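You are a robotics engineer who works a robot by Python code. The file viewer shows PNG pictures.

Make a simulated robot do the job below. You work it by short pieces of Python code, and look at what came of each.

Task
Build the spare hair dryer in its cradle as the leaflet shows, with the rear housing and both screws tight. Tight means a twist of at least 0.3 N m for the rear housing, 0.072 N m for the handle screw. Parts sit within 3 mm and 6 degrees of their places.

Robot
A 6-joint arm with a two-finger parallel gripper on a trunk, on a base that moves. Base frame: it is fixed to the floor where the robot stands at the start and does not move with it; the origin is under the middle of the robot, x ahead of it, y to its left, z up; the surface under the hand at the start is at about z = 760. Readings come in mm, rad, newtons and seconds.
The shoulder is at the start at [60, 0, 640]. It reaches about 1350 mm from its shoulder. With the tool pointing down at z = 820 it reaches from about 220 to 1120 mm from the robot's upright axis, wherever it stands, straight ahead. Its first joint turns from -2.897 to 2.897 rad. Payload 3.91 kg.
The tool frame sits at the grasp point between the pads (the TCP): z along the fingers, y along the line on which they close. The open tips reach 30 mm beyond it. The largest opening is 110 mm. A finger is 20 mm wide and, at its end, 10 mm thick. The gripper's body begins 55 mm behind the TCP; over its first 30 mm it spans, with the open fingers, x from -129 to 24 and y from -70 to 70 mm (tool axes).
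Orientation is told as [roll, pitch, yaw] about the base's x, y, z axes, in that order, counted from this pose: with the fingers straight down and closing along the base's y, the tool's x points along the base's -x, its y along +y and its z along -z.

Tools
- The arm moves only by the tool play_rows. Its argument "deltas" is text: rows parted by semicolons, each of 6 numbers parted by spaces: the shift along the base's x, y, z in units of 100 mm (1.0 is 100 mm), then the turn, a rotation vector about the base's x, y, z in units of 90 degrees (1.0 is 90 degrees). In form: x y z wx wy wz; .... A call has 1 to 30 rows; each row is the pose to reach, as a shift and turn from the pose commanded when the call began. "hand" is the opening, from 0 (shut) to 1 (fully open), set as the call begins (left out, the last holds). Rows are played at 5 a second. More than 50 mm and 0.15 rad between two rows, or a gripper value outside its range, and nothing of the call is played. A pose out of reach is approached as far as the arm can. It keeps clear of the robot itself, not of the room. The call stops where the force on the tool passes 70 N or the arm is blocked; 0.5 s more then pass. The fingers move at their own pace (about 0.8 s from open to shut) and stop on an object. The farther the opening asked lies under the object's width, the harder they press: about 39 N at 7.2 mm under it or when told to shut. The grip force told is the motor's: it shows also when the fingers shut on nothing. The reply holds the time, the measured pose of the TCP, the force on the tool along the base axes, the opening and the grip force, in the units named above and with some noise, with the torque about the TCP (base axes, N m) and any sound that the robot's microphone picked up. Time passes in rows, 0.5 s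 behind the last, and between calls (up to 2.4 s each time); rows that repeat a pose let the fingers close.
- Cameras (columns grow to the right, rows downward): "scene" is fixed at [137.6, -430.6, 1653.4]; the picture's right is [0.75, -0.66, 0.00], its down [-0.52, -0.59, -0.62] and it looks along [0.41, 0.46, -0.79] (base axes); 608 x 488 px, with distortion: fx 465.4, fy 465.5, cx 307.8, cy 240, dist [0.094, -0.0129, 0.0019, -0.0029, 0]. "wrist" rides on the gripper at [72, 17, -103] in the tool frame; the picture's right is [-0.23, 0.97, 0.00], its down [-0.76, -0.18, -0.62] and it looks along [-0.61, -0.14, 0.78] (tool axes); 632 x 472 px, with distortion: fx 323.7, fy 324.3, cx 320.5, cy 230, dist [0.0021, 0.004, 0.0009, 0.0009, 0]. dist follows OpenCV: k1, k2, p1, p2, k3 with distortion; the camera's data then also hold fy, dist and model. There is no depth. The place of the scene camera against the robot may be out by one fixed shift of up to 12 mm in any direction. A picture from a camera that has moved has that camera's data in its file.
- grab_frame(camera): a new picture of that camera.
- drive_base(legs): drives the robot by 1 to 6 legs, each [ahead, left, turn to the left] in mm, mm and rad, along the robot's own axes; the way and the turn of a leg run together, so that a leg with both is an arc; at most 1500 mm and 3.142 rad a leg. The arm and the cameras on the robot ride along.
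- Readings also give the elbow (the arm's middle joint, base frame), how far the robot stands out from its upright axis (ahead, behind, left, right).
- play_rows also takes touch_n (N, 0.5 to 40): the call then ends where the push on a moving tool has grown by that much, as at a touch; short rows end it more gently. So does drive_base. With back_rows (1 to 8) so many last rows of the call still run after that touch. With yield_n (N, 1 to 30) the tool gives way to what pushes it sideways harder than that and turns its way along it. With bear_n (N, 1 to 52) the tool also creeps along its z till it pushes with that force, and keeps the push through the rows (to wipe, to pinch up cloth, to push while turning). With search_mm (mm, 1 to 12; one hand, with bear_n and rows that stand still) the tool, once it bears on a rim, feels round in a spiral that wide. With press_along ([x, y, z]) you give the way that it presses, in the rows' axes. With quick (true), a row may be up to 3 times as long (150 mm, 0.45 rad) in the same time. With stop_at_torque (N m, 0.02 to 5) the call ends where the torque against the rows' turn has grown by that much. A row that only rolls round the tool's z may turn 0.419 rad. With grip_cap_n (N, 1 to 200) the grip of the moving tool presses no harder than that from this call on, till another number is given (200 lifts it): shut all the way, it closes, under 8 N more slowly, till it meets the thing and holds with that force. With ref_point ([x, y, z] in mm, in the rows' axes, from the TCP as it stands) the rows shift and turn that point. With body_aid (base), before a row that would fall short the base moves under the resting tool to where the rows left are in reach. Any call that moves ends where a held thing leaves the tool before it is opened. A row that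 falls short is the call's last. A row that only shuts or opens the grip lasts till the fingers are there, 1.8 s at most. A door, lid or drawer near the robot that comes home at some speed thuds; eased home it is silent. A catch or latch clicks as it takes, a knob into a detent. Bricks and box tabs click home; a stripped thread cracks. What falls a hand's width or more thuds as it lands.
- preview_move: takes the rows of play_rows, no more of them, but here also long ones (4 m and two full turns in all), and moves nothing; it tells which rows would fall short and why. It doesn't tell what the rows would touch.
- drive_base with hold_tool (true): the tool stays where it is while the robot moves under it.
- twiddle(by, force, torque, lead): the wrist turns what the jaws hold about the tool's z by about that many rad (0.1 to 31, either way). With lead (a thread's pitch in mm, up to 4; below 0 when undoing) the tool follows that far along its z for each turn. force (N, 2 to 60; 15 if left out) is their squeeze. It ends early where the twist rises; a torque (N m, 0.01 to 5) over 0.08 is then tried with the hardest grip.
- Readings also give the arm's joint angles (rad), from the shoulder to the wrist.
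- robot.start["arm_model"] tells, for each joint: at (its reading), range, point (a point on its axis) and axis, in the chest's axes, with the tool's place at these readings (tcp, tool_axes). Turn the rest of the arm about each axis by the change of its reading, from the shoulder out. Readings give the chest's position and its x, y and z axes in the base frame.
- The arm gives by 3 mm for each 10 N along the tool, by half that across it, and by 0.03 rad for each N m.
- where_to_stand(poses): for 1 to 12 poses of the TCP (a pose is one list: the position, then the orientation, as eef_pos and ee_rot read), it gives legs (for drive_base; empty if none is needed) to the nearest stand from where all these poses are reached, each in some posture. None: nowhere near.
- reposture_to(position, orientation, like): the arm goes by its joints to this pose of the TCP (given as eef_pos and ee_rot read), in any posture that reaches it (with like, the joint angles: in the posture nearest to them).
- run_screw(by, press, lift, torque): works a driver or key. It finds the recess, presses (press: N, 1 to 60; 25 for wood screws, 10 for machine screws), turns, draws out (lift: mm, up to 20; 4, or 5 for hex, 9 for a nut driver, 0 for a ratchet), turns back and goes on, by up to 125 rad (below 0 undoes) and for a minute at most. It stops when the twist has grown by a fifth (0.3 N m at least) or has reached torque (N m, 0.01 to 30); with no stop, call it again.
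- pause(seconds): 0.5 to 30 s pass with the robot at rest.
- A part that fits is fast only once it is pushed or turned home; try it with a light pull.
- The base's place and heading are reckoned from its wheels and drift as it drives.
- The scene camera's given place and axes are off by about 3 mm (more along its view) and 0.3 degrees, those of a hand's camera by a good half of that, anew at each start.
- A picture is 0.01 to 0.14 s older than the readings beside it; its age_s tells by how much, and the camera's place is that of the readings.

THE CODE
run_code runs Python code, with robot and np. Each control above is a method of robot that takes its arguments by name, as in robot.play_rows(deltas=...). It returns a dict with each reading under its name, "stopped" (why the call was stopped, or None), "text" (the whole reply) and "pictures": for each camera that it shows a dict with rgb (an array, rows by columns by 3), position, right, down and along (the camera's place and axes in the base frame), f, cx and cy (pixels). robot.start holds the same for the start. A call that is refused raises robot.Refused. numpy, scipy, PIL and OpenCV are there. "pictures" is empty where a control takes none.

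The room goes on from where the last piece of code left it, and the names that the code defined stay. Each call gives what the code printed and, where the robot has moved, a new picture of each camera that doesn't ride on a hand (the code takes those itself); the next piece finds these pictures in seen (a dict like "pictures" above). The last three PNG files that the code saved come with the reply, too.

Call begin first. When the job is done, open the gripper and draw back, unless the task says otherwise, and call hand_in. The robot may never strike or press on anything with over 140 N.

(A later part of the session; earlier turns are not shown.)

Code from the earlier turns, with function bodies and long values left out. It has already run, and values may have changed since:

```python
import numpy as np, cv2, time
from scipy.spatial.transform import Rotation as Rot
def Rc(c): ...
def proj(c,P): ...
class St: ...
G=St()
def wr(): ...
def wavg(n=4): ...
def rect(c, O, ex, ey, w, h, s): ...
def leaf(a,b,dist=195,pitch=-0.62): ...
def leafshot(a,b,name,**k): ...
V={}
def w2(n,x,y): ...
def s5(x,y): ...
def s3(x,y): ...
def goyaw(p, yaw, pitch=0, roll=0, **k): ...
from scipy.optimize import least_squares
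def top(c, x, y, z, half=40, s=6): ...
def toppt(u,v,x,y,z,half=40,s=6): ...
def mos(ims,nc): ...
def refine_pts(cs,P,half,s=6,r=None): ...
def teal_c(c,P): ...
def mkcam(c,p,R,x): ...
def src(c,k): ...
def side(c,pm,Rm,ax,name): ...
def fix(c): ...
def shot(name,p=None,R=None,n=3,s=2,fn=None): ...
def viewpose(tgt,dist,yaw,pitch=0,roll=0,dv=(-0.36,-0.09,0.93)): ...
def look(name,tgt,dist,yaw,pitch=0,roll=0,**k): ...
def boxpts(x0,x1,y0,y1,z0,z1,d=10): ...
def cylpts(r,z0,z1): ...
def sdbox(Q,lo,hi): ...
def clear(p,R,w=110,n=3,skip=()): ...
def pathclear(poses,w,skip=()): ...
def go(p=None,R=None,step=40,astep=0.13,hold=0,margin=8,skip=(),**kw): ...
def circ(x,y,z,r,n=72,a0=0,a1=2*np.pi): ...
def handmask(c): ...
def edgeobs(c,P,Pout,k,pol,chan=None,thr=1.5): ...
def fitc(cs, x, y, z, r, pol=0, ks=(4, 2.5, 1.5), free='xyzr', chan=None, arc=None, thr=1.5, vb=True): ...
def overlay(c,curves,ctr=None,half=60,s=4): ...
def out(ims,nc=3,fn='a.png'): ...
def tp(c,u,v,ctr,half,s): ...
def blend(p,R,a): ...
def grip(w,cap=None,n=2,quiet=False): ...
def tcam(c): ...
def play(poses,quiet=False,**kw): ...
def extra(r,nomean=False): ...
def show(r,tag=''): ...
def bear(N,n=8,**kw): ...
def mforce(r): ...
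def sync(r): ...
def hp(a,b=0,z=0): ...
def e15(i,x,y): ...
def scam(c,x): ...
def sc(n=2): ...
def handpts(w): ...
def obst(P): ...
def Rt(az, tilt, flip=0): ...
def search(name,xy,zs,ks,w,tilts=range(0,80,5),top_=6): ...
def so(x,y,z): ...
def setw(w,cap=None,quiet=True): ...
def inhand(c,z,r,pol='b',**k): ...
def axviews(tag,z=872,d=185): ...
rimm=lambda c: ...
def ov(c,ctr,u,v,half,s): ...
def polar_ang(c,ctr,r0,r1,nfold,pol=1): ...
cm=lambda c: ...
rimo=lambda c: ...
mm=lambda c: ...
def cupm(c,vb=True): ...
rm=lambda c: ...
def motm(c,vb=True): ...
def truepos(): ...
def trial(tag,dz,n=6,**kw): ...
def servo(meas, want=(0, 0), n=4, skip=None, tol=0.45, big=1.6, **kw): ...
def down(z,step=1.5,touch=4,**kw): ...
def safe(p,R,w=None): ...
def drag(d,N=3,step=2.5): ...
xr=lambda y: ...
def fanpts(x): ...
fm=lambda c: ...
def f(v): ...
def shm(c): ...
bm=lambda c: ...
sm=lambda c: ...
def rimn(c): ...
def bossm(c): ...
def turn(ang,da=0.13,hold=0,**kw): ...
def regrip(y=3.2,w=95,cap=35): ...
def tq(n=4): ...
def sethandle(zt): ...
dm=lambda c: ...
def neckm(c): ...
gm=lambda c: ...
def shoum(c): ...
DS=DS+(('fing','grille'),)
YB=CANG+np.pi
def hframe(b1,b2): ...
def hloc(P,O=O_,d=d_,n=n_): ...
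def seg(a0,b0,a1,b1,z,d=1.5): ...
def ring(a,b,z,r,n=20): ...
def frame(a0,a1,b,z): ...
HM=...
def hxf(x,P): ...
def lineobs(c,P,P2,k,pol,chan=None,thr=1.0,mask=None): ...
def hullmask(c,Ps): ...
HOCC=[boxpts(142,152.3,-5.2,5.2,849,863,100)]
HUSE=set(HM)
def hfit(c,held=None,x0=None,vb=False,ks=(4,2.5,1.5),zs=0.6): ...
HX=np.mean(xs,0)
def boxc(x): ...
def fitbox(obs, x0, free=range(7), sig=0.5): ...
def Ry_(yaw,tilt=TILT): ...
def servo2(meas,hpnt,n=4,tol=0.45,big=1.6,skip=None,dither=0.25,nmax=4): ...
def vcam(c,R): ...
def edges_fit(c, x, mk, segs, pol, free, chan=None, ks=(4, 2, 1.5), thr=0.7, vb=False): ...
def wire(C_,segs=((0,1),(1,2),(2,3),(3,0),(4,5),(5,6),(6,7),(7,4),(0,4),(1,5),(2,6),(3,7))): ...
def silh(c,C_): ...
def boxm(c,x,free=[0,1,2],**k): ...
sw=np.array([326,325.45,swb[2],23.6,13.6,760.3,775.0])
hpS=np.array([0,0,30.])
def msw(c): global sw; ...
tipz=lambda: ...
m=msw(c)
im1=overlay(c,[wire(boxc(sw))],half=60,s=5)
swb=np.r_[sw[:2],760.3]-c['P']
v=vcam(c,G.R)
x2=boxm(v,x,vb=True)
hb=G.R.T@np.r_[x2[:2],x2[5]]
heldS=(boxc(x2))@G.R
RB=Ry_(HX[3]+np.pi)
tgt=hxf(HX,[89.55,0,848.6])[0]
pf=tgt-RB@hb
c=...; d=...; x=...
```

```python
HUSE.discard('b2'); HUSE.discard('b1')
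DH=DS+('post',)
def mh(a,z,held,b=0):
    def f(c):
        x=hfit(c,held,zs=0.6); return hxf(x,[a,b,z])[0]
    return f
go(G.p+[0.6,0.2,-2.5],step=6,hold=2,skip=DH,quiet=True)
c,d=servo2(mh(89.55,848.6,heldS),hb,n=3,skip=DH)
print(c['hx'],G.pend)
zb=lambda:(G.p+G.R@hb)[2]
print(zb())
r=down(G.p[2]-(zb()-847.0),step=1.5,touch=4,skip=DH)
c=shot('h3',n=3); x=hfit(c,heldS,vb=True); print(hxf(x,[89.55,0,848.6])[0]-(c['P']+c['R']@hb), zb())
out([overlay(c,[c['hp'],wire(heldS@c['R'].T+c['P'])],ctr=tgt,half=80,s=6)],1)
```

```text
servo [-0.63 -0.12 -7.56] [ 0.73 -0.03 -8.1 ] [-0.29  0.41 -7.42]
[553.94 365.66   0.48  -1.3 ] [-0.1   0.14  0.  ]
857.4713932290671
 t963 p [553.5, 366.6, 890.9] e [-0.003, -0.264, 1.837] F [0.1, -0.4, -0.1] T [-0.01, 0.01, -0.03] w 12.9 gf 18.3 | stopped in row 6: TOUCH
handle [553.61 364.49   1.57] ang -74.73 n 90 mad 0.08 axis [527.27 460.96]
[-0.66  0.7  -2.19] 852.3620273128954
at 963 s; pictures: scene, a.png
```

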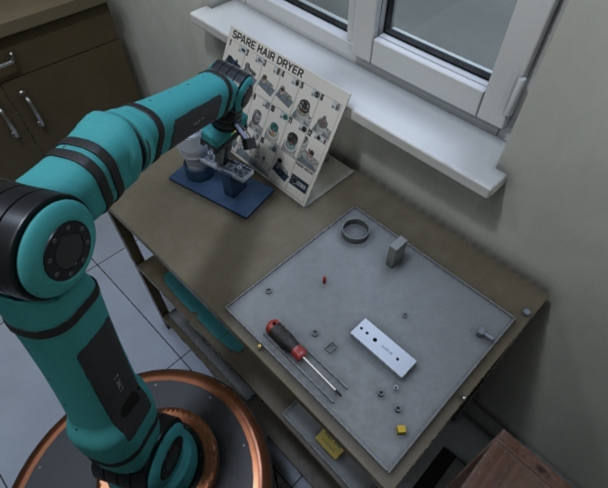

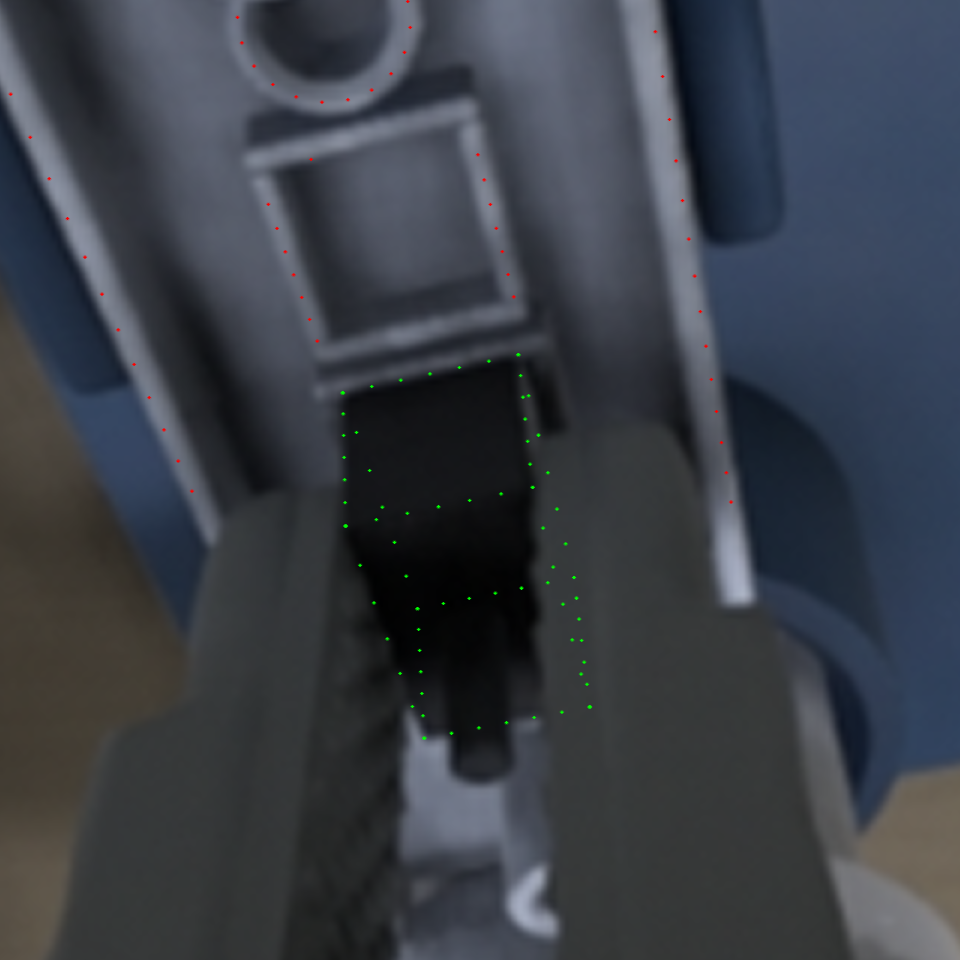

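```python
def hfit2(c,held=None,x0=None,vb=False,zs=0.6):
    # several starts, keep the one with most agreeing edge points
    x0=(HX if x0 is None else x0);best=None
    for da in (0,-1.2,1.2):
        xs=x0.copy();xs[0]+=da*np.cos(xs[3]);xs[1]+=da*np.sin(xs[3])
        x=hfit(c,held,x0=xs,zs=zs);n=len(c['hp'])
        if best is None or n>best[0]: best=(n,x,c['hp'])
    c['hx'],c['hp']=best[1],best[2]
    if vb: print('handle',best[1][:3],'ang %.2f'%np.degrees(best[1][3]),'n',best[0])
    return best[1]
x=hfit2(c,heldS,x0=np.array([553.5,365.4,0.4,HX[3]]),vb=True); d=hxf(x,[89.55,0,848.6])[0]-(c['P']+c['R']@hb);print(d)
out([overlay(c,[c['hp'],wire(heldS@c['R'].T+c['P'])],ctr=tgt,half=80,s=6)],1)
```

```text
handle [553.74 364.05   0.95] ang -74.57 n 97
[-0.56  0.25 -2.8 ]
at 963 s; pictures: a.png
```

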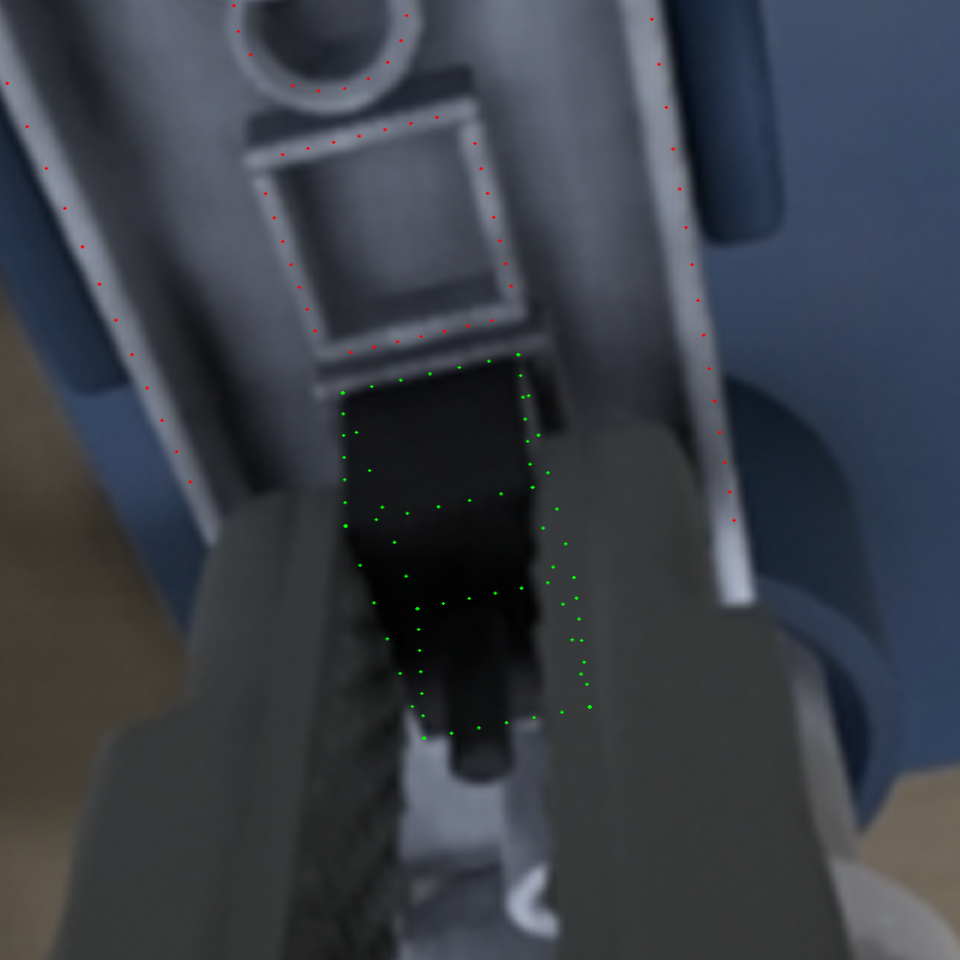

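```python
go(G.p+[-0.6,0.4,0.6],hold=1,skip=DH)
r=bear(6,n=6,search_mm=2,press_along=[0,0,-1])
c=shot('h3',n=3); x=hfit2(c,heldS,x0=np.array([553.5,365.0,0.6,HX[3]]),vb=True); print(hxf(x,[89.55,0,848.6])[0]-(c['P']+c['R']@hb), zb())
out([overlay(c,[c['hp'],wire(heldS@c['R'].T+c['P'])],ctr=tgt,half=80,s=6)],1)
```

```text
t963 p [552.4, 365.7, 892.9] e [-0.003, -0.264, 1.837] F [-1.1, 0.5, 0.1] T [-0.02, 0.01, 0.03] w 12.9 gf 18.4 | 
 t971 p [552.8, 368.8, 886.8] e [-0.009, -0.26, 1.854] F [2.2, -1.5, 1.3] T [-0.01, -0.09, -0.03] w 12.9 gf 18.5 | mean force: [0.14, 0.6, 5.47] | the tool went since the first touch: [-1.4, 1.9, -3.6] | stopped in row 6: it sank and bears again, or is held from two sides; the commanded pose is now the measured one
handle [553.5  365.01   1.36] ang -73.94 n 96
[ 0.59 -1.81  2.25] 847.7769098264741
at 971 s; pictures: scene, a.png
```

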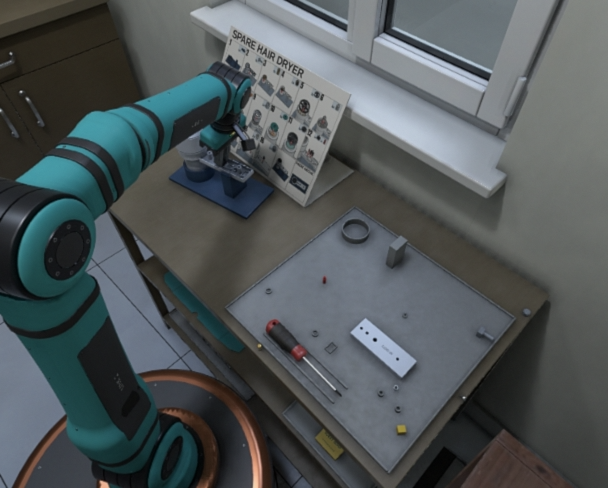

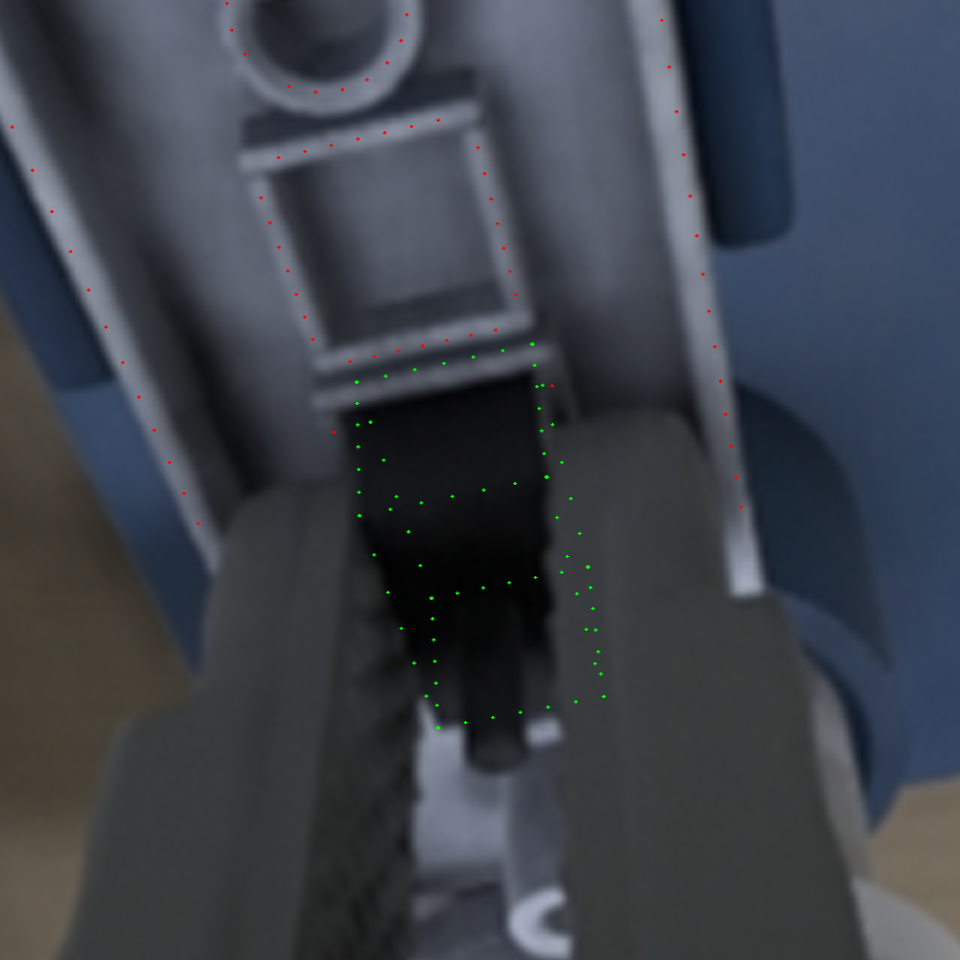

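```python
V['swin']=c
r=bear(8,n=5,press_along=[0,0,-1]); print(zb())
setw(17,cap=200,quiet=False)
go(G.p+[0,0,45],RB,step=6,hold=1,skip=DH,margin=None)
ims=[]
ctr=hxf(HX,[100,0,852])[0]
for nm,yaw,pit,dist in (('s1',YB,-0.1,150),('s2',YB+1.2,0,165),('s3',YB-1.4,0,165)):
    p,R=viewpose(ctr,dist,yaw,pit)
    print(nm,p,clear(p,R,17,2))
go(G.p+[0,0,40],quiet=True)
```

```text
t972 p [552.9, 368.5, 886.7] e [-0.009, -0.266, 1.853] F [1.5, 3.6, 8.3] T [0.16, -0.04, -0.02] w 12.9 gf 18.3 | mean force: [1.03, 1.71, 6.07]
845.8923711063435
 t974 p [551.1, 368.6, 887.3] e [-0.007, -0.264, 1.853] F [0.9, 0.1, 3.1] T [-0.01, 0.01, -0.01] w 17.0 gf 0.1 | mean force: [-0.26, -0.41, 2.19]
 t975 p [549.9, 370.1, 927.8] e [0.004, -0.26, 1.845] F [-0.1, -0.2, 0.6] T [0.01, 0.03, -0.02] w 17.0 gf 0.0 | 
s1 [552.16 380.86 889.94] [(-8.9, 'fing', 'hand2'), (-8.9, 'fing', 'hand3')]
s2 [540.28 369.44 902.25] [(4.3, 'fing', 'hand1'), (4.3, 'fing', 'hand2')]
s3 [565.06 369.62 902.25] [(4.3, 'fing', 'hand1'), (4.3, 'fing', 'hand2')]
at 976 s; pictures: scene
```

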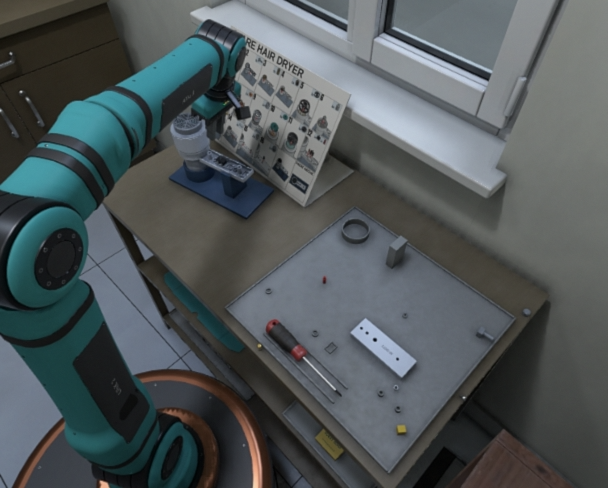

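```python
sethandle(878)
setw(70)
ims=[]
swm=lambda x:hxf(x,boxc([89.55,0,0,23.6,13.6,848.6,863.3]))
HOCC.append(boxc([89.55,0,0,24,14,848.6,863.5])); HOCC.append(boxc([89.55,0,0,5,5,863,878]))
for nm,yaw,pit,dist in (('s1',YB,-0.1,195),('s2',YB+1.3,0.1,190),('s3',YB-1.4,0.1,190)):
    p,R=viewpose(ctr,dist,yaw,pit)
    c=look(nm,ctr,dist,yaw,pit); x=hfit2(c,None,vb=True)
    ims.append(overlay(c,[c['hp'],wire(swm(x))],ctr=ctr,half=110,s=3))
out(ims,3)
```

```text
handle [553.03 365.96   0.81] ang -74.01 n 161
Traceback (most recent call last):
  File "code129", line 8, in <module>
    c=look(nm,ctr,dist,yaw,pit); x=hfit2(c,None,vb=True)
  File "code18", line 21, in look
    return shot(name,p,R)
  File "code18", line 8, in shot
    if p is not None: go(p,R,hold=2,quiet=True)
                      ~~^^^^^^^^^^^^^^^^^^^^^^^
  File "code20", line 39, in go
    if m[0]<margin: raise RuntimeError('too close %s'%(m,))
                    ^^^^^^^^^^^^^^^^^^^^^^^^^^^^^^^^^^^^^^^
RuntimeError: too close (3.6, 'fing', 'dryer')
at 978 s; pictures: scene
```

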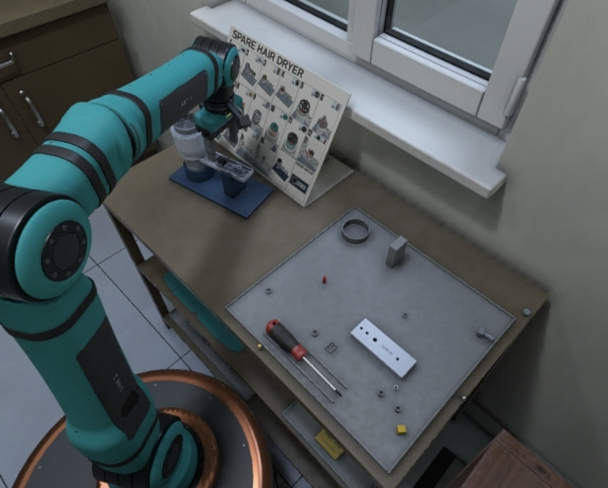

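```python
setw(20)
ctr=hxf(HX,[110,0,852])[0]
for nm,yaw,pit,dist in (('s2',YB+1.3,0.1,190),('s3',YB-1.4,0.1,190)):
    c=look(nm,ctr,dist,yaw,pit); x=hfit2(c,None,vb=True)
    ims.append(overlay(c,[c['hp'],wire(swm(x))],ctr=ctr,half=110,s=3))
out(ims,3)
```

```text
handle [552.07 365.99  -1.6 ] ang -73.70 n 176
!! off by [-7.59 -1.05  1.02] 1.274896298533929
 t983 p [547.1, 357.8, 925.6] e [0.021, 0.075, -2.616] F [-1.0, -0.6, -1.2] T [-0.02, 0.0, -0.03] w 20.0 gf 0.1 | out of reach, approached as far as the arm can: row 5 (row 5: joint 6 at its end (1 is at the shoulder); short by 1.0 mm and 0.122 rad)
!! off by [-18.22  -2.47  -0.04] 3.066125367213883
 t984 p [547.0, 358.8, 924.7] e [0.03, 0.079, -2.616] F [-0.1, -0.3, 0.1] T [0.01, -0.01, -0.02] w 20.0 gf 0.0 | out of reach, approached as far as the arm can: row 1 (row 1: joint 6 at its end (1 is at the shoulder); short by 2.0 mm and 0.122 rad)
handle [552.12 366.65  -2.  ] ang -73.74 n 173
at 984 s; pictures: scene, a.png
```

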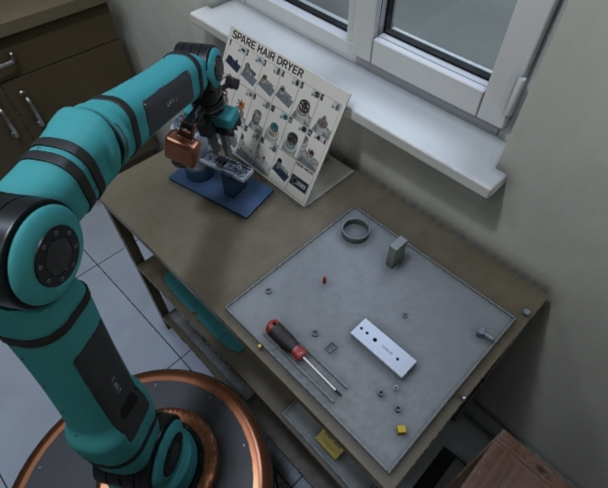

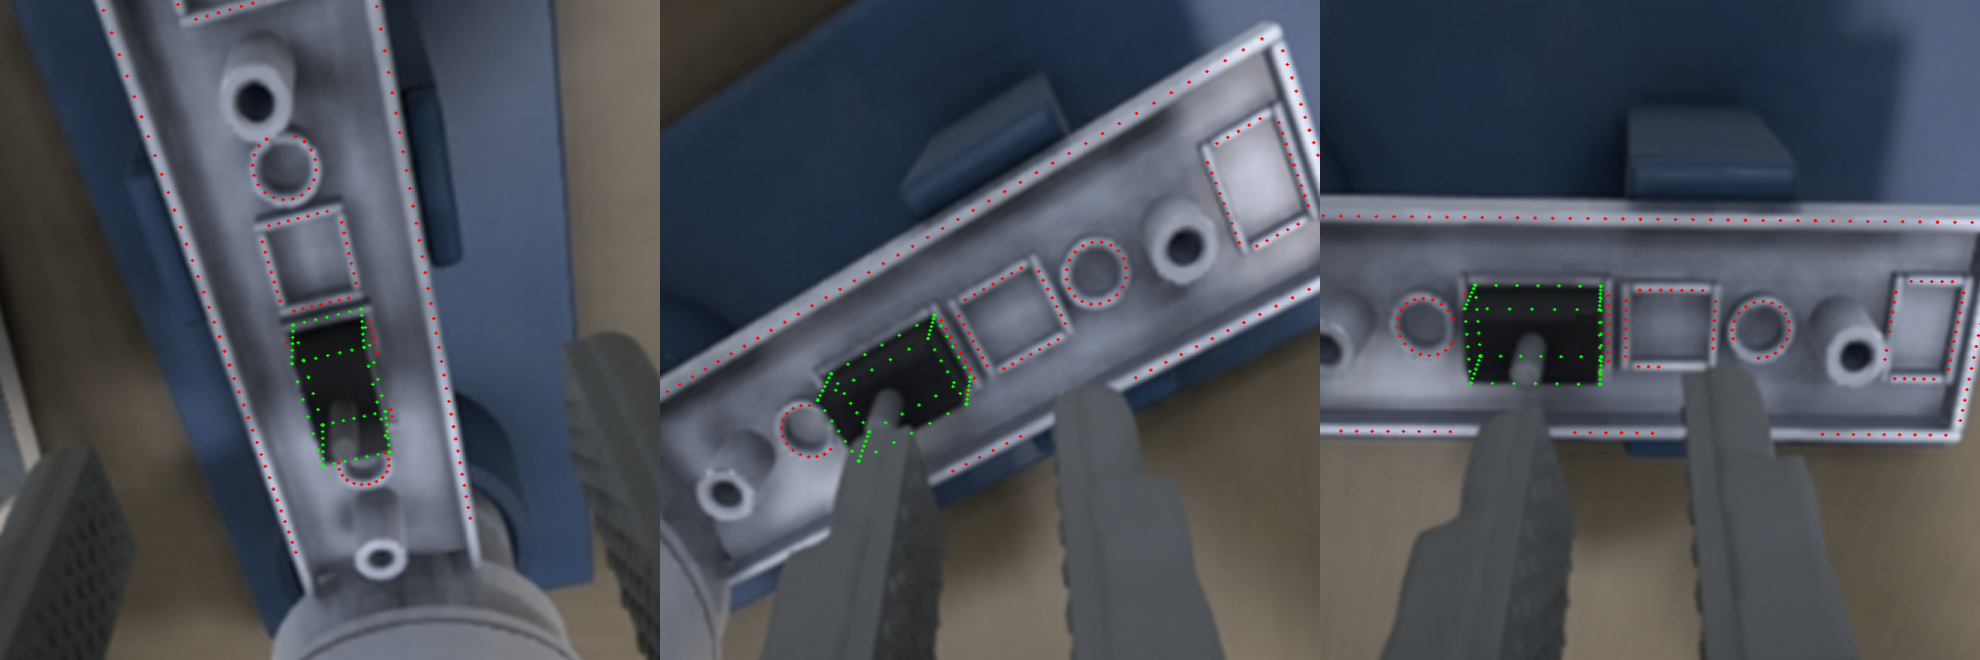

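```python
print([k for k in G.last.keys()]); 
q=np.array(G.last.get('joint_angles',G.last.get('joints',[])));print(q)
go(G.p+[0,0,25],quiet=True)
go(G.p,Ry_(2.6,0),quiet=True); print(G.last['ee_rot'],[G.last[k] for k in G.last if 'joint' in k])
go(G.p,Ry_(1.5,0),quiet=True); print(G.last['ee_rot'],[G.last[k] for k in G.last if 'joint' in k])
for k in HM: print(k,HM[k][0].shape,HM[k][0].min(0),HM[k][0].max(0))
```

```text
['stopped', 'text', 'time_s', 'eef_pos', 'ee_rot', 'wrist_force', 'torque', 'grip_width', 'gripper_force', 'joint angles', 'elbow', 'out of reach, approached as far as the arm can', "joints allow a turn about the tool's z of", 'robot x, y, heading', 'stands out', 'chest position', 'chest axes', 'pictures']
[]
[-0.005, 0.003, 2.602] [[-0.637, 0.017, 0.0, 1.777, -0.002, 1.342, -1.962], [4.887, -1.047]]
[0.006, -0.002, 1.504] [[-0.637, 0.021, 0.0, 1.772, 0.005, 1.351, -0.867], [3.84, -2.094]]
b1 (20, 3) [ 49.17  -4.13 867.  ] [ 57.43   4.13 867.  ]
b2 (20, 3) [142.97  -4.13 867.  ] [151.23   4.13 867.  ]
lamp (20, 3) [ 63.2  -5.4 852.6] [ 74.    5.4 852.6]
fuse (20, 3) [126.2  -5.4 852.6] [137.    5.4 852.6]
sw (44, 3) [ 76.3  -8.2 852.6] [102.8   8.2 852.6]
cap (28, 3) [106.1  -7.3 852.6] [122.7   7.3 852.6]
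rel (28, 3) [156.   -9.3 852.6] [168.6   9.3 852.6]
w1 (40, 3) [ 50.   20.1 854.6] [170.   20.1 854.6]
w2 (40, 3) [ 50.  -20.1 854.6] [170.  -20.1 854.6]
w3 (17, 3) [172.3 -17.  854.6] [172.3  17.  854.6]
at 989 s; pictures: scene
```

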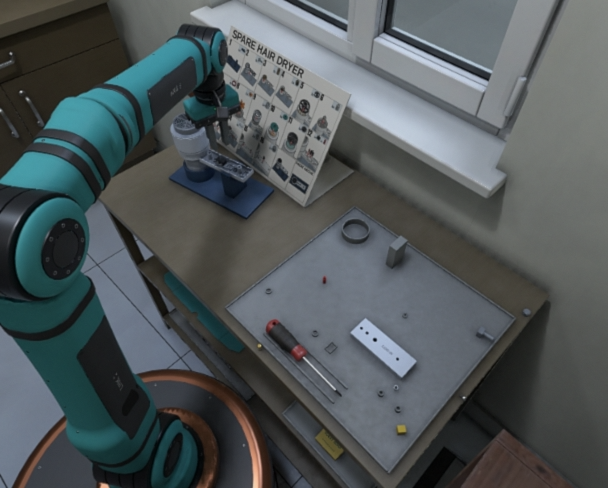

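```python
def uy():
    q=G.last['joint angles'];g=-q[0]-q[6];y=np.arctan2(G.R[1,1],G.R[0,1])-np.pi/2
    return y+2*np.pi*np.round((g-y)/(2*np.pi))
def goy(p,yaw,R=None,**kw):
    R=Ry_(yaw,0) if R is None else R;y0=uy();p=np.array(p,float)
    if abs(yaw-y0)>2.2:
        k=dict(kw);k.pop('hold',None);k['quiet']=True;go((G.p+p)/2,Ry_((yaw+y0)/2,0),**k)
    return go(p,R,**kw)
def look(name,tgt,dist,yaw,pitch=0,roll=0,n=3,**k):
    p,R=viewpose(tgt,dist,yaw,pitch,roll,**k);goy(p,yaw,R,hold=2,quiet=True);return shot(name,n=n)
print(uy())
setw(50)
ims=[]
for nm,a,yaw,pit,dist in (('s4',120,YB-0.1,0.15,185),('s5',115,YB-1.4,0.1,190),('s6',125,YB-2.2,0.0,185),('s7',100,YB-1.0,-0.1,215)):
    ctr=hxf(HX,[a,0,852])[0]
    try: c=look(nm,ctr,dist,yaw,pit)
    except RuntimeError as e: print(nm,e);continue
    x=hfit2(c,None,vb=True)
    ims.append(overlay(c,[c['hp'],wire(swm(x))],ctr=ctr,half=140,s=3))
out(ims,2)
```

```text
1.5010018703739378
s4 too close (5.8, 'orange', 'grille')
handle [553.36 366.96  -0.06] ang -73.99 n 179
handle [552.22 366.31  -0.09] ang -73.91 n 188
handle [553.7  366.27  -1.97] ang -74.14 n 184
at 997 s; pictures: scene, a.png
```

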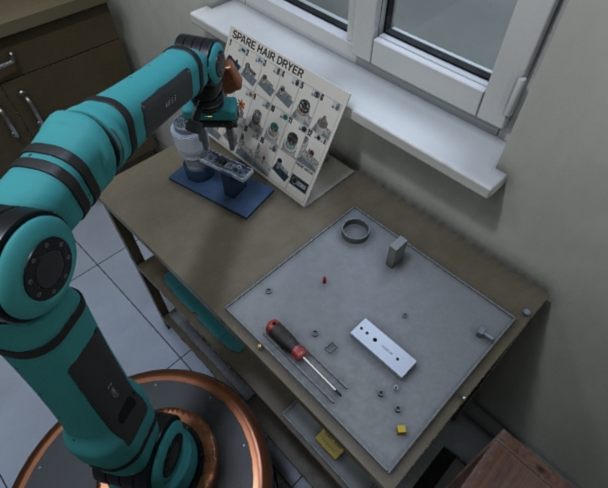

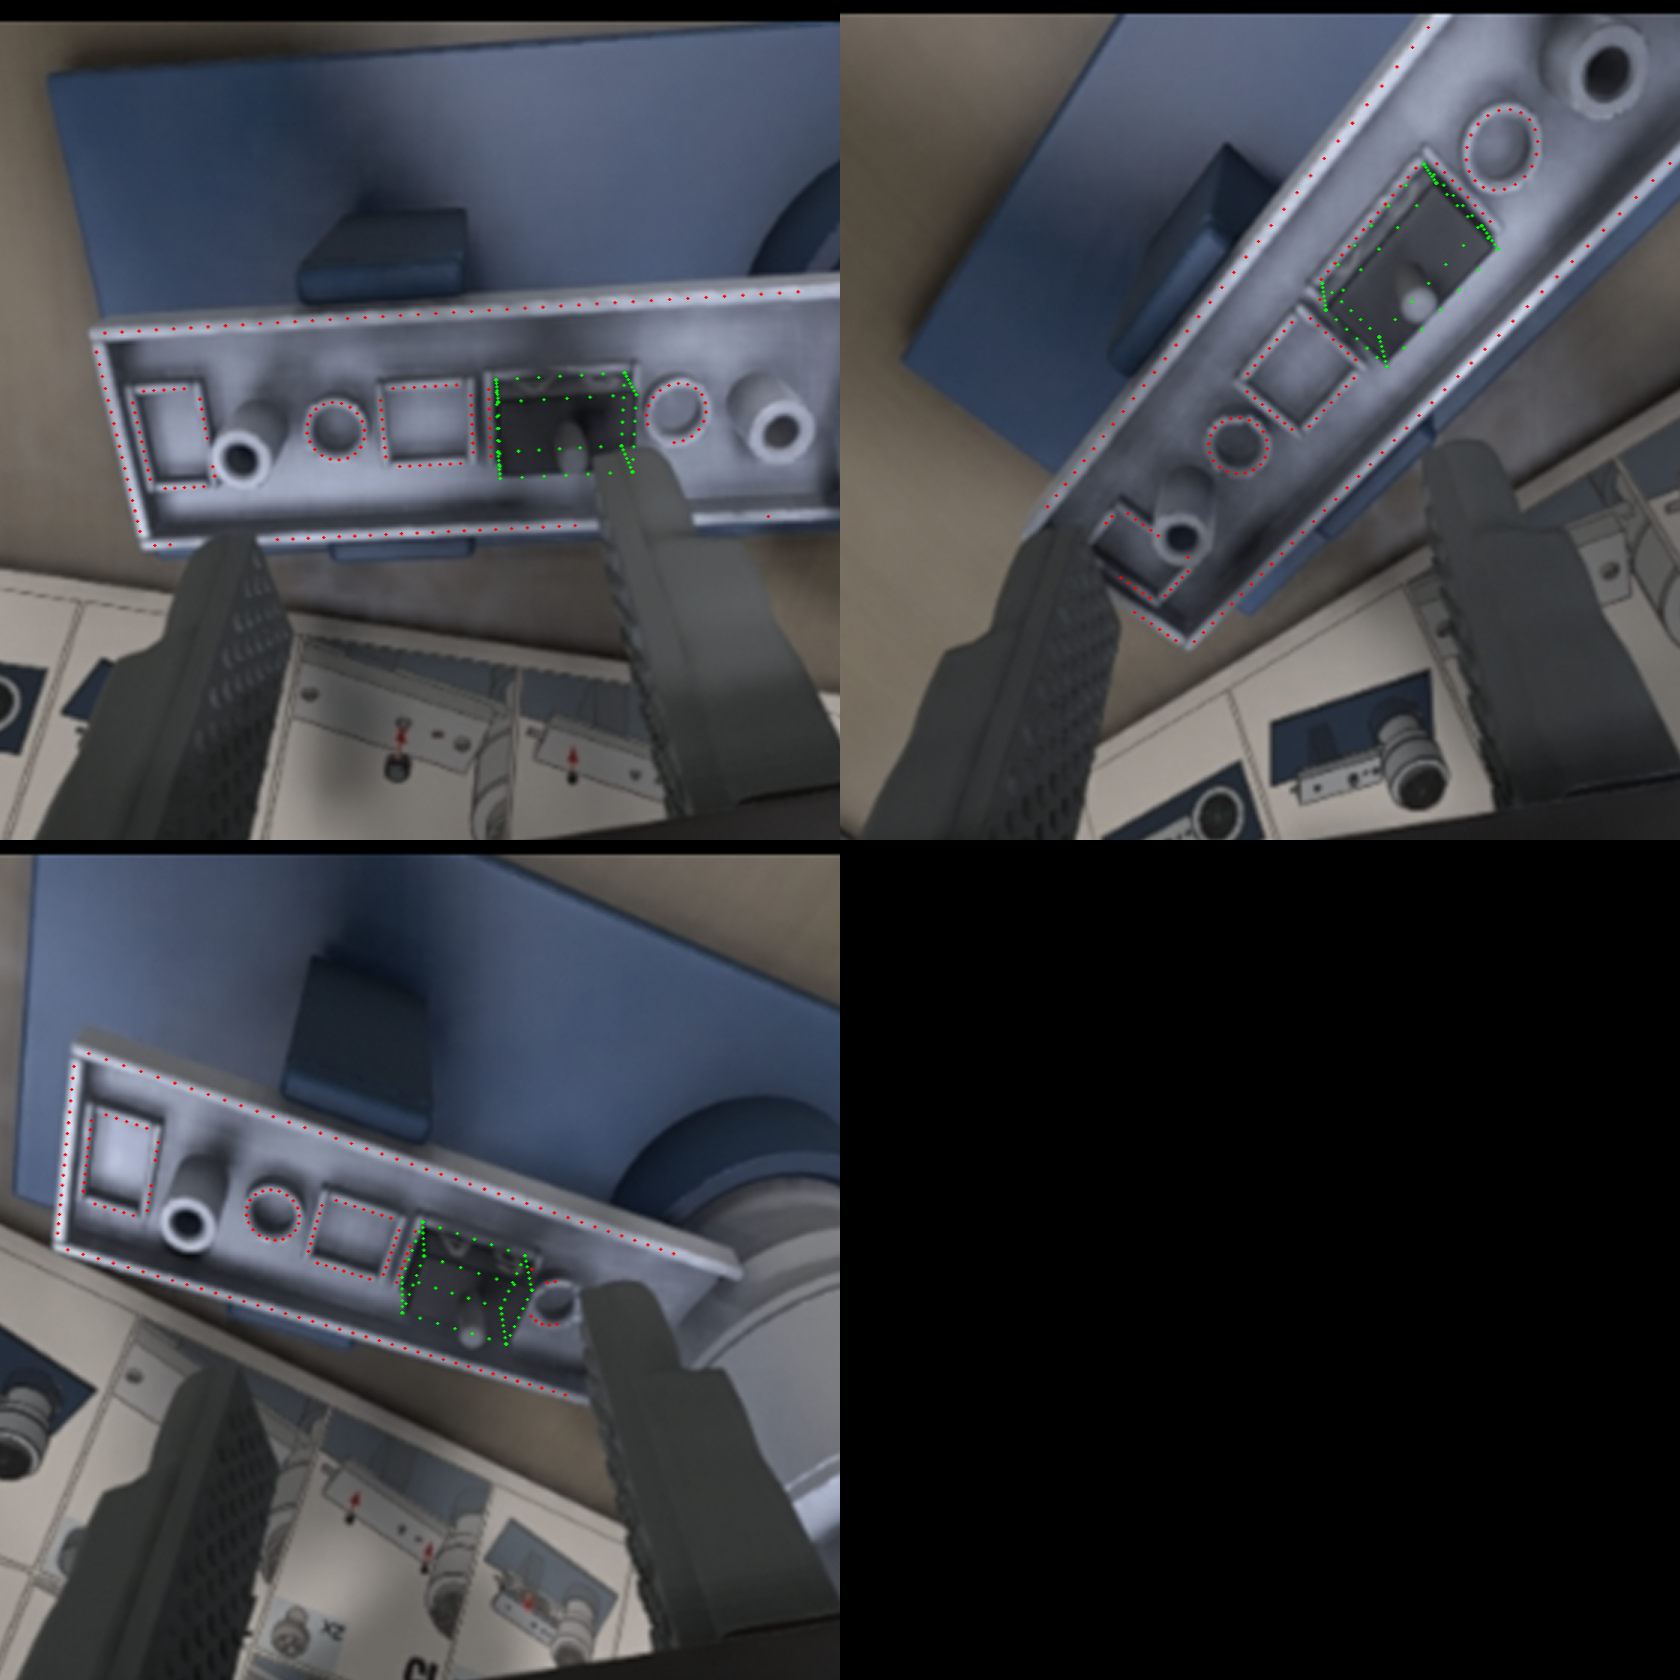

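```python
ims=[]
for nm in ('s5','s7','s6','s3','s2','s1'):
    c=V[nm];im=overlay(c,[],ctr=hxf(c['hx'],[89.55,0,858])[0],half=36,s=7);ims.append(np.clip(255*(im/255.)**0.6,0,255).astype(np.uint8))
out(ims,3)
# bundle adjustment
def mkHM(m):
    H={}
    def ring(a,r,z):
        t=np.linspace(0,2*np.pi,20,endpoint=False);return np.c_[a+r*np.cos(t),r*np.sin(t),np.full(20,z)],np.c_[-np.sin(t),np.cos(t),0*t]
    def seg(p,q,n):
        t=np.linspace(0,1,n)[:,None];p=np.array(p,float);q=np.array(q,float);return p*(1-t)+q*t,np.tile((q-p)/np.linalg.norm(q-p),(n,1))
    def fr(a,l,w,z):
        S=[seg([a-l+2,w,z],[a+l-2,w,z],7),seg([a-l+2,-w,z],[a+l-2,-w,z],7),seg([a+l,-w+2,z],[a+l,w-2,z],7),seg([a-l,-w+2,z],[a-l,w-2,z],7)];return np.vstack([s[0] for s in S]),np.vstack([s[1] for s in S])
    H['b1']=ring(m['ab1'],m['rb'],m['zb']);H['b2']=ring(m['ab2'],m['rb'],m['zb']);H['lamp']=ring(m['al'],m['rl'],m['zf']);H['fuse']=ring(m['af'],m['rf'],m['zf'])
    H['sw']=fr(m['as'],m['ls'],m['ws'],m['zf']);H['cap']=fr(m['ac'],m['lc'],m['wc'],m['zf']);H['rel']=fr(m['ar'],m['lr'],m['wr'],m['zf'])
    H['w1']=seg([50,m['w'],m['zw']],[170,m['w'],m['zw']],40);H['w2']=seg([50,-m['w'],m['zw']],[170,-m['w'],m['zw']],40);H['w3']=seg([m['ae'],-17,m['zw']],[m['ae'],17,m['zw']],17)
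    return H
M0=dict(ab1=53.3,ab2=147.1,rb=4.13,zb=867,al=68.6,rl=5.4,af=131.6,rf=5.4,zf=852.6,ls=13.25,ws=8.2,ac=114.4,lc=8.3,wc=7.3,ar=162.3,lr=6.3,wr=9.3,w=20.1,zw=854.6,ae=172.3);M0['as']=89.55
names=list(M0);cs=[V[n] for n in ('s1','s2','s3','s5','s6','s7')]
def cat(H): return np.vstack([H[k][0] for k in H]),np.vstack([H[k][1] for k in H])
def shf(c,P,s):  # pose error of the hand: shift and small turn about the camera
    o=np.array(c['position']);return Rot.from_rotvec(s[3:]).apply(P-o)+o+s[:3]
v=np.r_[[M0[n] for n in names],552.8,366.3,np.radians(-73.9),np.zeros(6*len(cs))];v0=v.copy();nn=len(names)
for k in (4,2.5,1.5,1.5):
    m=dict(zip(names,v));P,T=cat(mkHM(m));x=np.r_[v[nn:nn+2],0,v[nn+2]];S=v[nn+3:].reshape(-1,6);ob=[]
    for c,s in zip(cs,S):
        mk=hullmask(c,[shf(c,hxf(x,o),s) for o in HOCC[1:]])
        ob.append(lineobs(c,shf(c,hxf(x,P),s),shf(c,hxf(x,P+.3*T),s),k,'b',mask=mk))
    def f(v):
        m=dict(zip(names,v));P,T=cat(mkHM(m));x=np.r_[v[nn:nn+2],0,v[nn+2]];S=v[nn+3:].reshape(-1,6)
        return np.r_[np.concatenate([((proj(c,shf(c,hxf(x,P),s))-e_)*nr).sum(1)[ok] for c,s,(ok,e_,nr) in zip(cs,S,ob)]),(S/[.6,.6,.6,.002,.002,.002]).ravel()*0.5,(v[:nn]-v0[:nn])*0.05,(v[names.index('ac')]-114.4)*2]
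    s=least_squares(f,v,loss='cauchy',f_scale=0.5,x_scale='jac');v=s.x
    print(k,len(s.fun),np.median(np.abs(s.fun)))
M1=dict(zip(names,v));print({k:round(float(a),2) for k,a in M1.items()},v[nn:nn+2],np.degrees(v[nn+2]));print((v[nn+3:].reshape(-1,6)*[1,1,1,1e3,1e3,1e3]).round(1))
```

```text
4 1336 0.19800064171905746
2.5 1347 0.21081474882166776
1.5 1354 0.0681548535707556
1.5 1355 0.04170596155767296
{'ab1': 53.33, 'ab2': 146.63, 'rb': 3.91, 'zb': 866.49, 'al': 67.97, 'rl': 5.47, 'af': 131.4, 'rf': 5.44, 'zf': 851.78, 'ls': 13.43, 'ws': 8.54, 'ac': 114.4, 'lc': 8.32, 'wc': 7.33, 'ar': 162.53, 'lr': 6.27, 'wr': 9.3, 'w': 19.82, 'zw': 854.79, 'ae': 171.17, 'as': 89.27} [552.68 366.27] -74.00474931184904
[[  0.1   3.3   3.8 -21.8   0.1  -2.4]
 [ -0.1  -0.2  -0.2  -0.    0.1   3.1]
 [ -0.1   0.5  -0.5  -0.1   0.3   2.2]
 [  0.6   0.4   0.4   0.5  -0.7  -0.3]
 [ -0.   -0.3  -0.2  -0.    0.2  -0.4]
 [ -0.2  -0.5   0.5   0.   -0.2  -0.7]]
at 997 s; pictures: a.png
```

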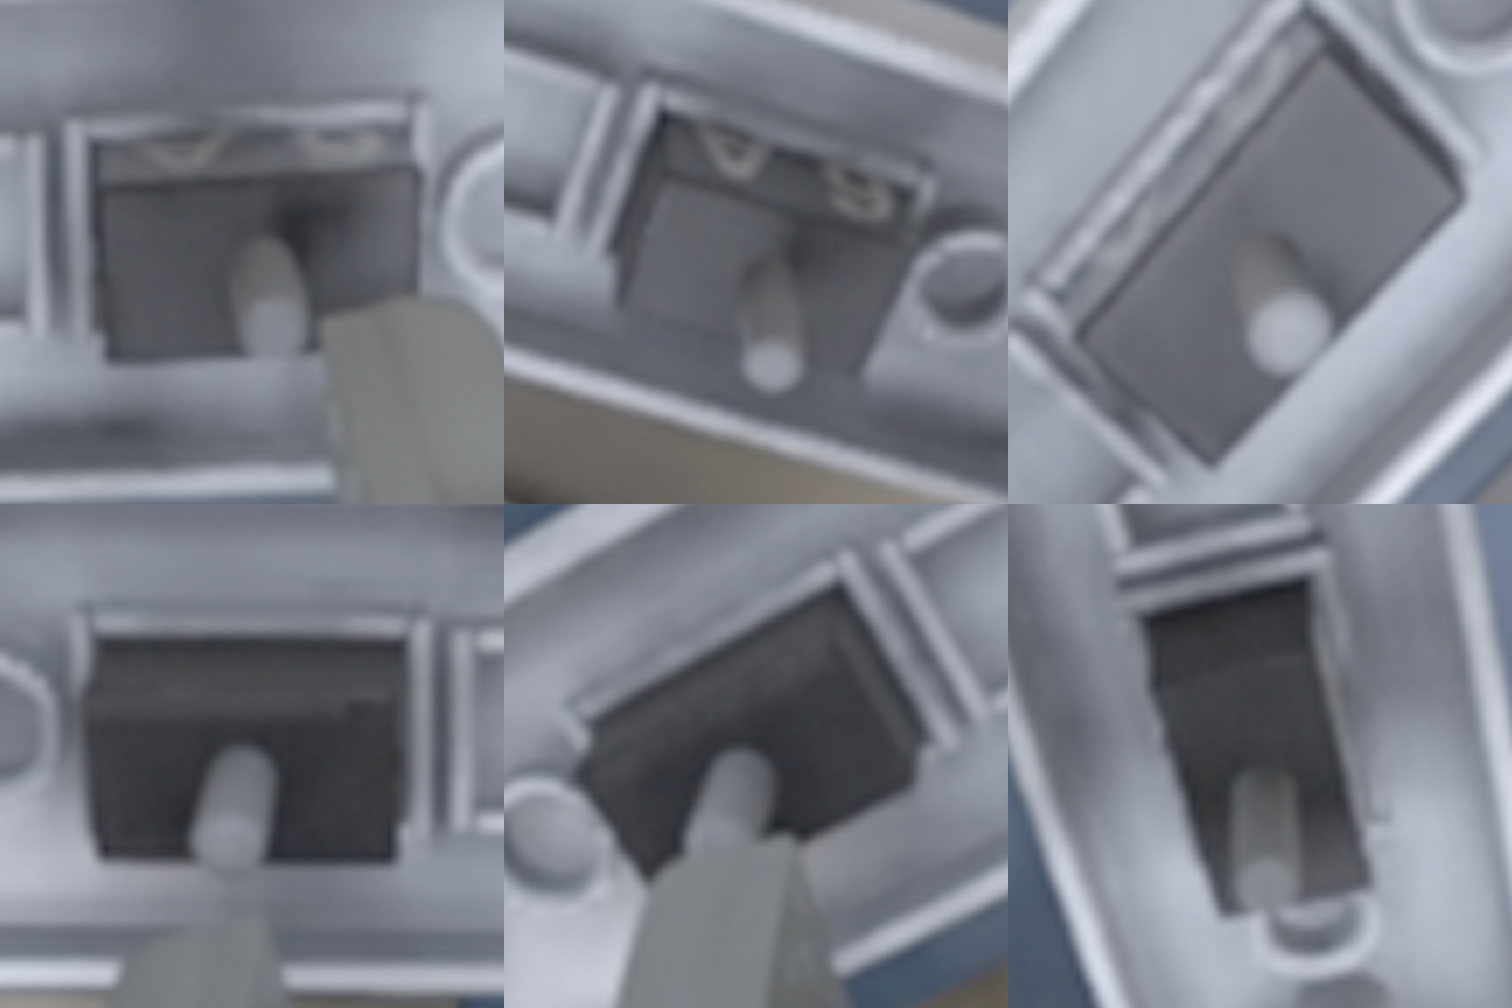

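```python
print(list(V.keys()))
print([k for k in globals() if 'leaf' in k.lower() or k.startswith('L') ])
def hx6(x,P):
    P=np.atleast_2d(P)-[100,0,852];return Rot.from_euler('xyz',[x[4],x[5],x[3]]).apply(P)+[x[0],x[1],852+x[2]]
v=np.r_[[M1[n] for n in names],552.8,366.3,np.radians(-73.9),0,0,np.zeros(6*len(cs))];v0=v.copy()
def rob(r,s=0.5): return np.sign(r)*s*np.sqrt(np.log1p((r/s)**2))
for k in (4,2.5,1.5,1.5):
    m=dict(zip(names,v));P,T=cat(mkHM(m));x=np.r_[v[nn:nn+2],0,v[nn+2:nn+5]];S=v[nn+5:].reshape(-1,6);ob=[]
    for c,s in zip(cs,S):
        mk=hullmask(c,[shf(c,hx6(x,o),s) for o in HOCC[1:]])
        ob.append(lineobs(c,shf(c,hx6(x,P),s),shf(c,hx6(x,P+.3*T),s),k,'b',mask=mk))
    def f(v):
        m=dict(zip(names,v));P,T=cat(mkHM(m));x=np.r_[v[nn:nn+2],0,v[nn+2:nn+5]];S=v[nn+5:].reshape(-1,6)
        return np.r_[rob(np.concatenate([((proj(c,shf(c,hx6(x,P),s))-e_)*nr).sum(1)[ok] for c,s,(ok,e_,nr) in zip(cs,S,ob)])),(S/[.6,.6,.6,.002,.002,.002]).ravel()*0.5,(v[:nn]-v0[:nn])*0.05,(v[names.index('ac')]-114.4)*2]
    s=least_squares(f,v,x_scale='jac');v=s.x
    print(k,len(s.fun),np.median(np.abs(s.fun)))
M2=dict(zip(names,v));print({k:round(float(a),2) for k,a in M2.items()},v[nn:nn+2],np.degrees(v[nn+2:nn+5]));print((v[nn+5:].reshape(-1,6)*[1,1,1,1e3,1e3,1e3]).round(1))
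```

```text
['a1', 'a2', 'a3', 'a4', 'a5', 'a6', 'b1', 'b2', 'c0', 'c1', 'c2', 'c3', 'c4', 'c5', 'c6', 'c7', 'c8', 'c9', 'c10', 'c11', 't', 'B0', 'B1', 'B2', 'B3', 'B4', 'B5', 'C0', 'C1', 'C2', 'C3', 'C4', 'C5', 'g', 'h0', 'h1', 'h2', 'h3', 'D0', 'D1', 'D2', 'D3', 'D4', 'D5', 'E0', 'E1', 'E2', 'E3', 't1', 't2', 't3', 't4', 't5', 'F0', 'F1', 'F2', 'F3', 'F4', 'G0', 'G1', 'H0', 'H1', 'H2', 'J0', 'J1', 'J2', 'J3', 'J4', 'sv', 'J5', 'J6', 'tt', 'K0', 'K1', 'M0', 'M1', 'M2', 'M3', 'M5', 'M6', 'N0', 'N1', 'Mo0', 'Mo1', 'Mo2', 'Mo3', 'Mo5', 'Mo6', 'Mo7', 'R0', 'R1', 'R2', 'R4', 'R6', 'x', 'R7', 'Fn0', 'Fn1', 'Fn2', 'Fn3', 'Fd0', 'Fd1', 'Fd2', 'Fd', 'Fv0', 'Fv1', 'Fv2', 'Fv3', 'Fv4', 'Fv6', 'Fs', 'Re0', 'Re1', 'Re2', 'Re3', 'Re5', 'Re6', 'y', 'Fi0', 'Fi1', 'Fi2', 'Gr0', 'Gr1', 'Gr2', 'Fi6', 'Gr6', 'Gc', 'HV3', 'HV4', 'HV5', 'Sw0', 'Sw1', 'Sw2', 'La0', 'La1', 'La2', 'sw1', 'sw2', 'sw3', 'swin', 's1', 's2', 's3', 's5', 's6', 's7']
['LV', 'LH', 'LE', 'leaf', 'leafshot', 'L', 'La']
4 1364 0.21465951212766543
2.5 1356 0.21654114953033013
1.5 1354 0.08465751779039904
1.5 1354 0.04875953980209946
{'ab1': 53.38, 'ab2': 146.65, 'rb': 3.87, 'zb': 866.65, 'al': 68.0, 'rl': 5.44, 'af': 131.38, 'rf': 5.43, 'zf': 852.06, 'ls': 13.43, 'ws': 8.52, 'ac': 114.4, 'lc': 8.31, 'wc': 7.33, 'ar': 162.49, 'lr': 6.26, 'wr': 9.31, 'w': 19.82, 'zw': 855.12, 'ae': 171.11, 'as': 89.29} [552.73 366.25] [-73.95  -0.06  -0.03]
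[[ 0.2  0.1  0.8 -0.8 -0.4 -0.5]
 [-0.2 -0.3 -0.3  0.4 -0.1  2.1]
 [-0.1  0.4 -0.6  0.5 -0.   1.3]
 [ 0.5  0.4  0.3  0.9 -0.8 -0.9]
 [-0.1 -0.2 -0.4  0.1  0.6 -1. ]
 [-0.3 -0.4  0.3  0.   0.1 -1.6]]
at 997 s; pictures: none, as the robot has not moved
```

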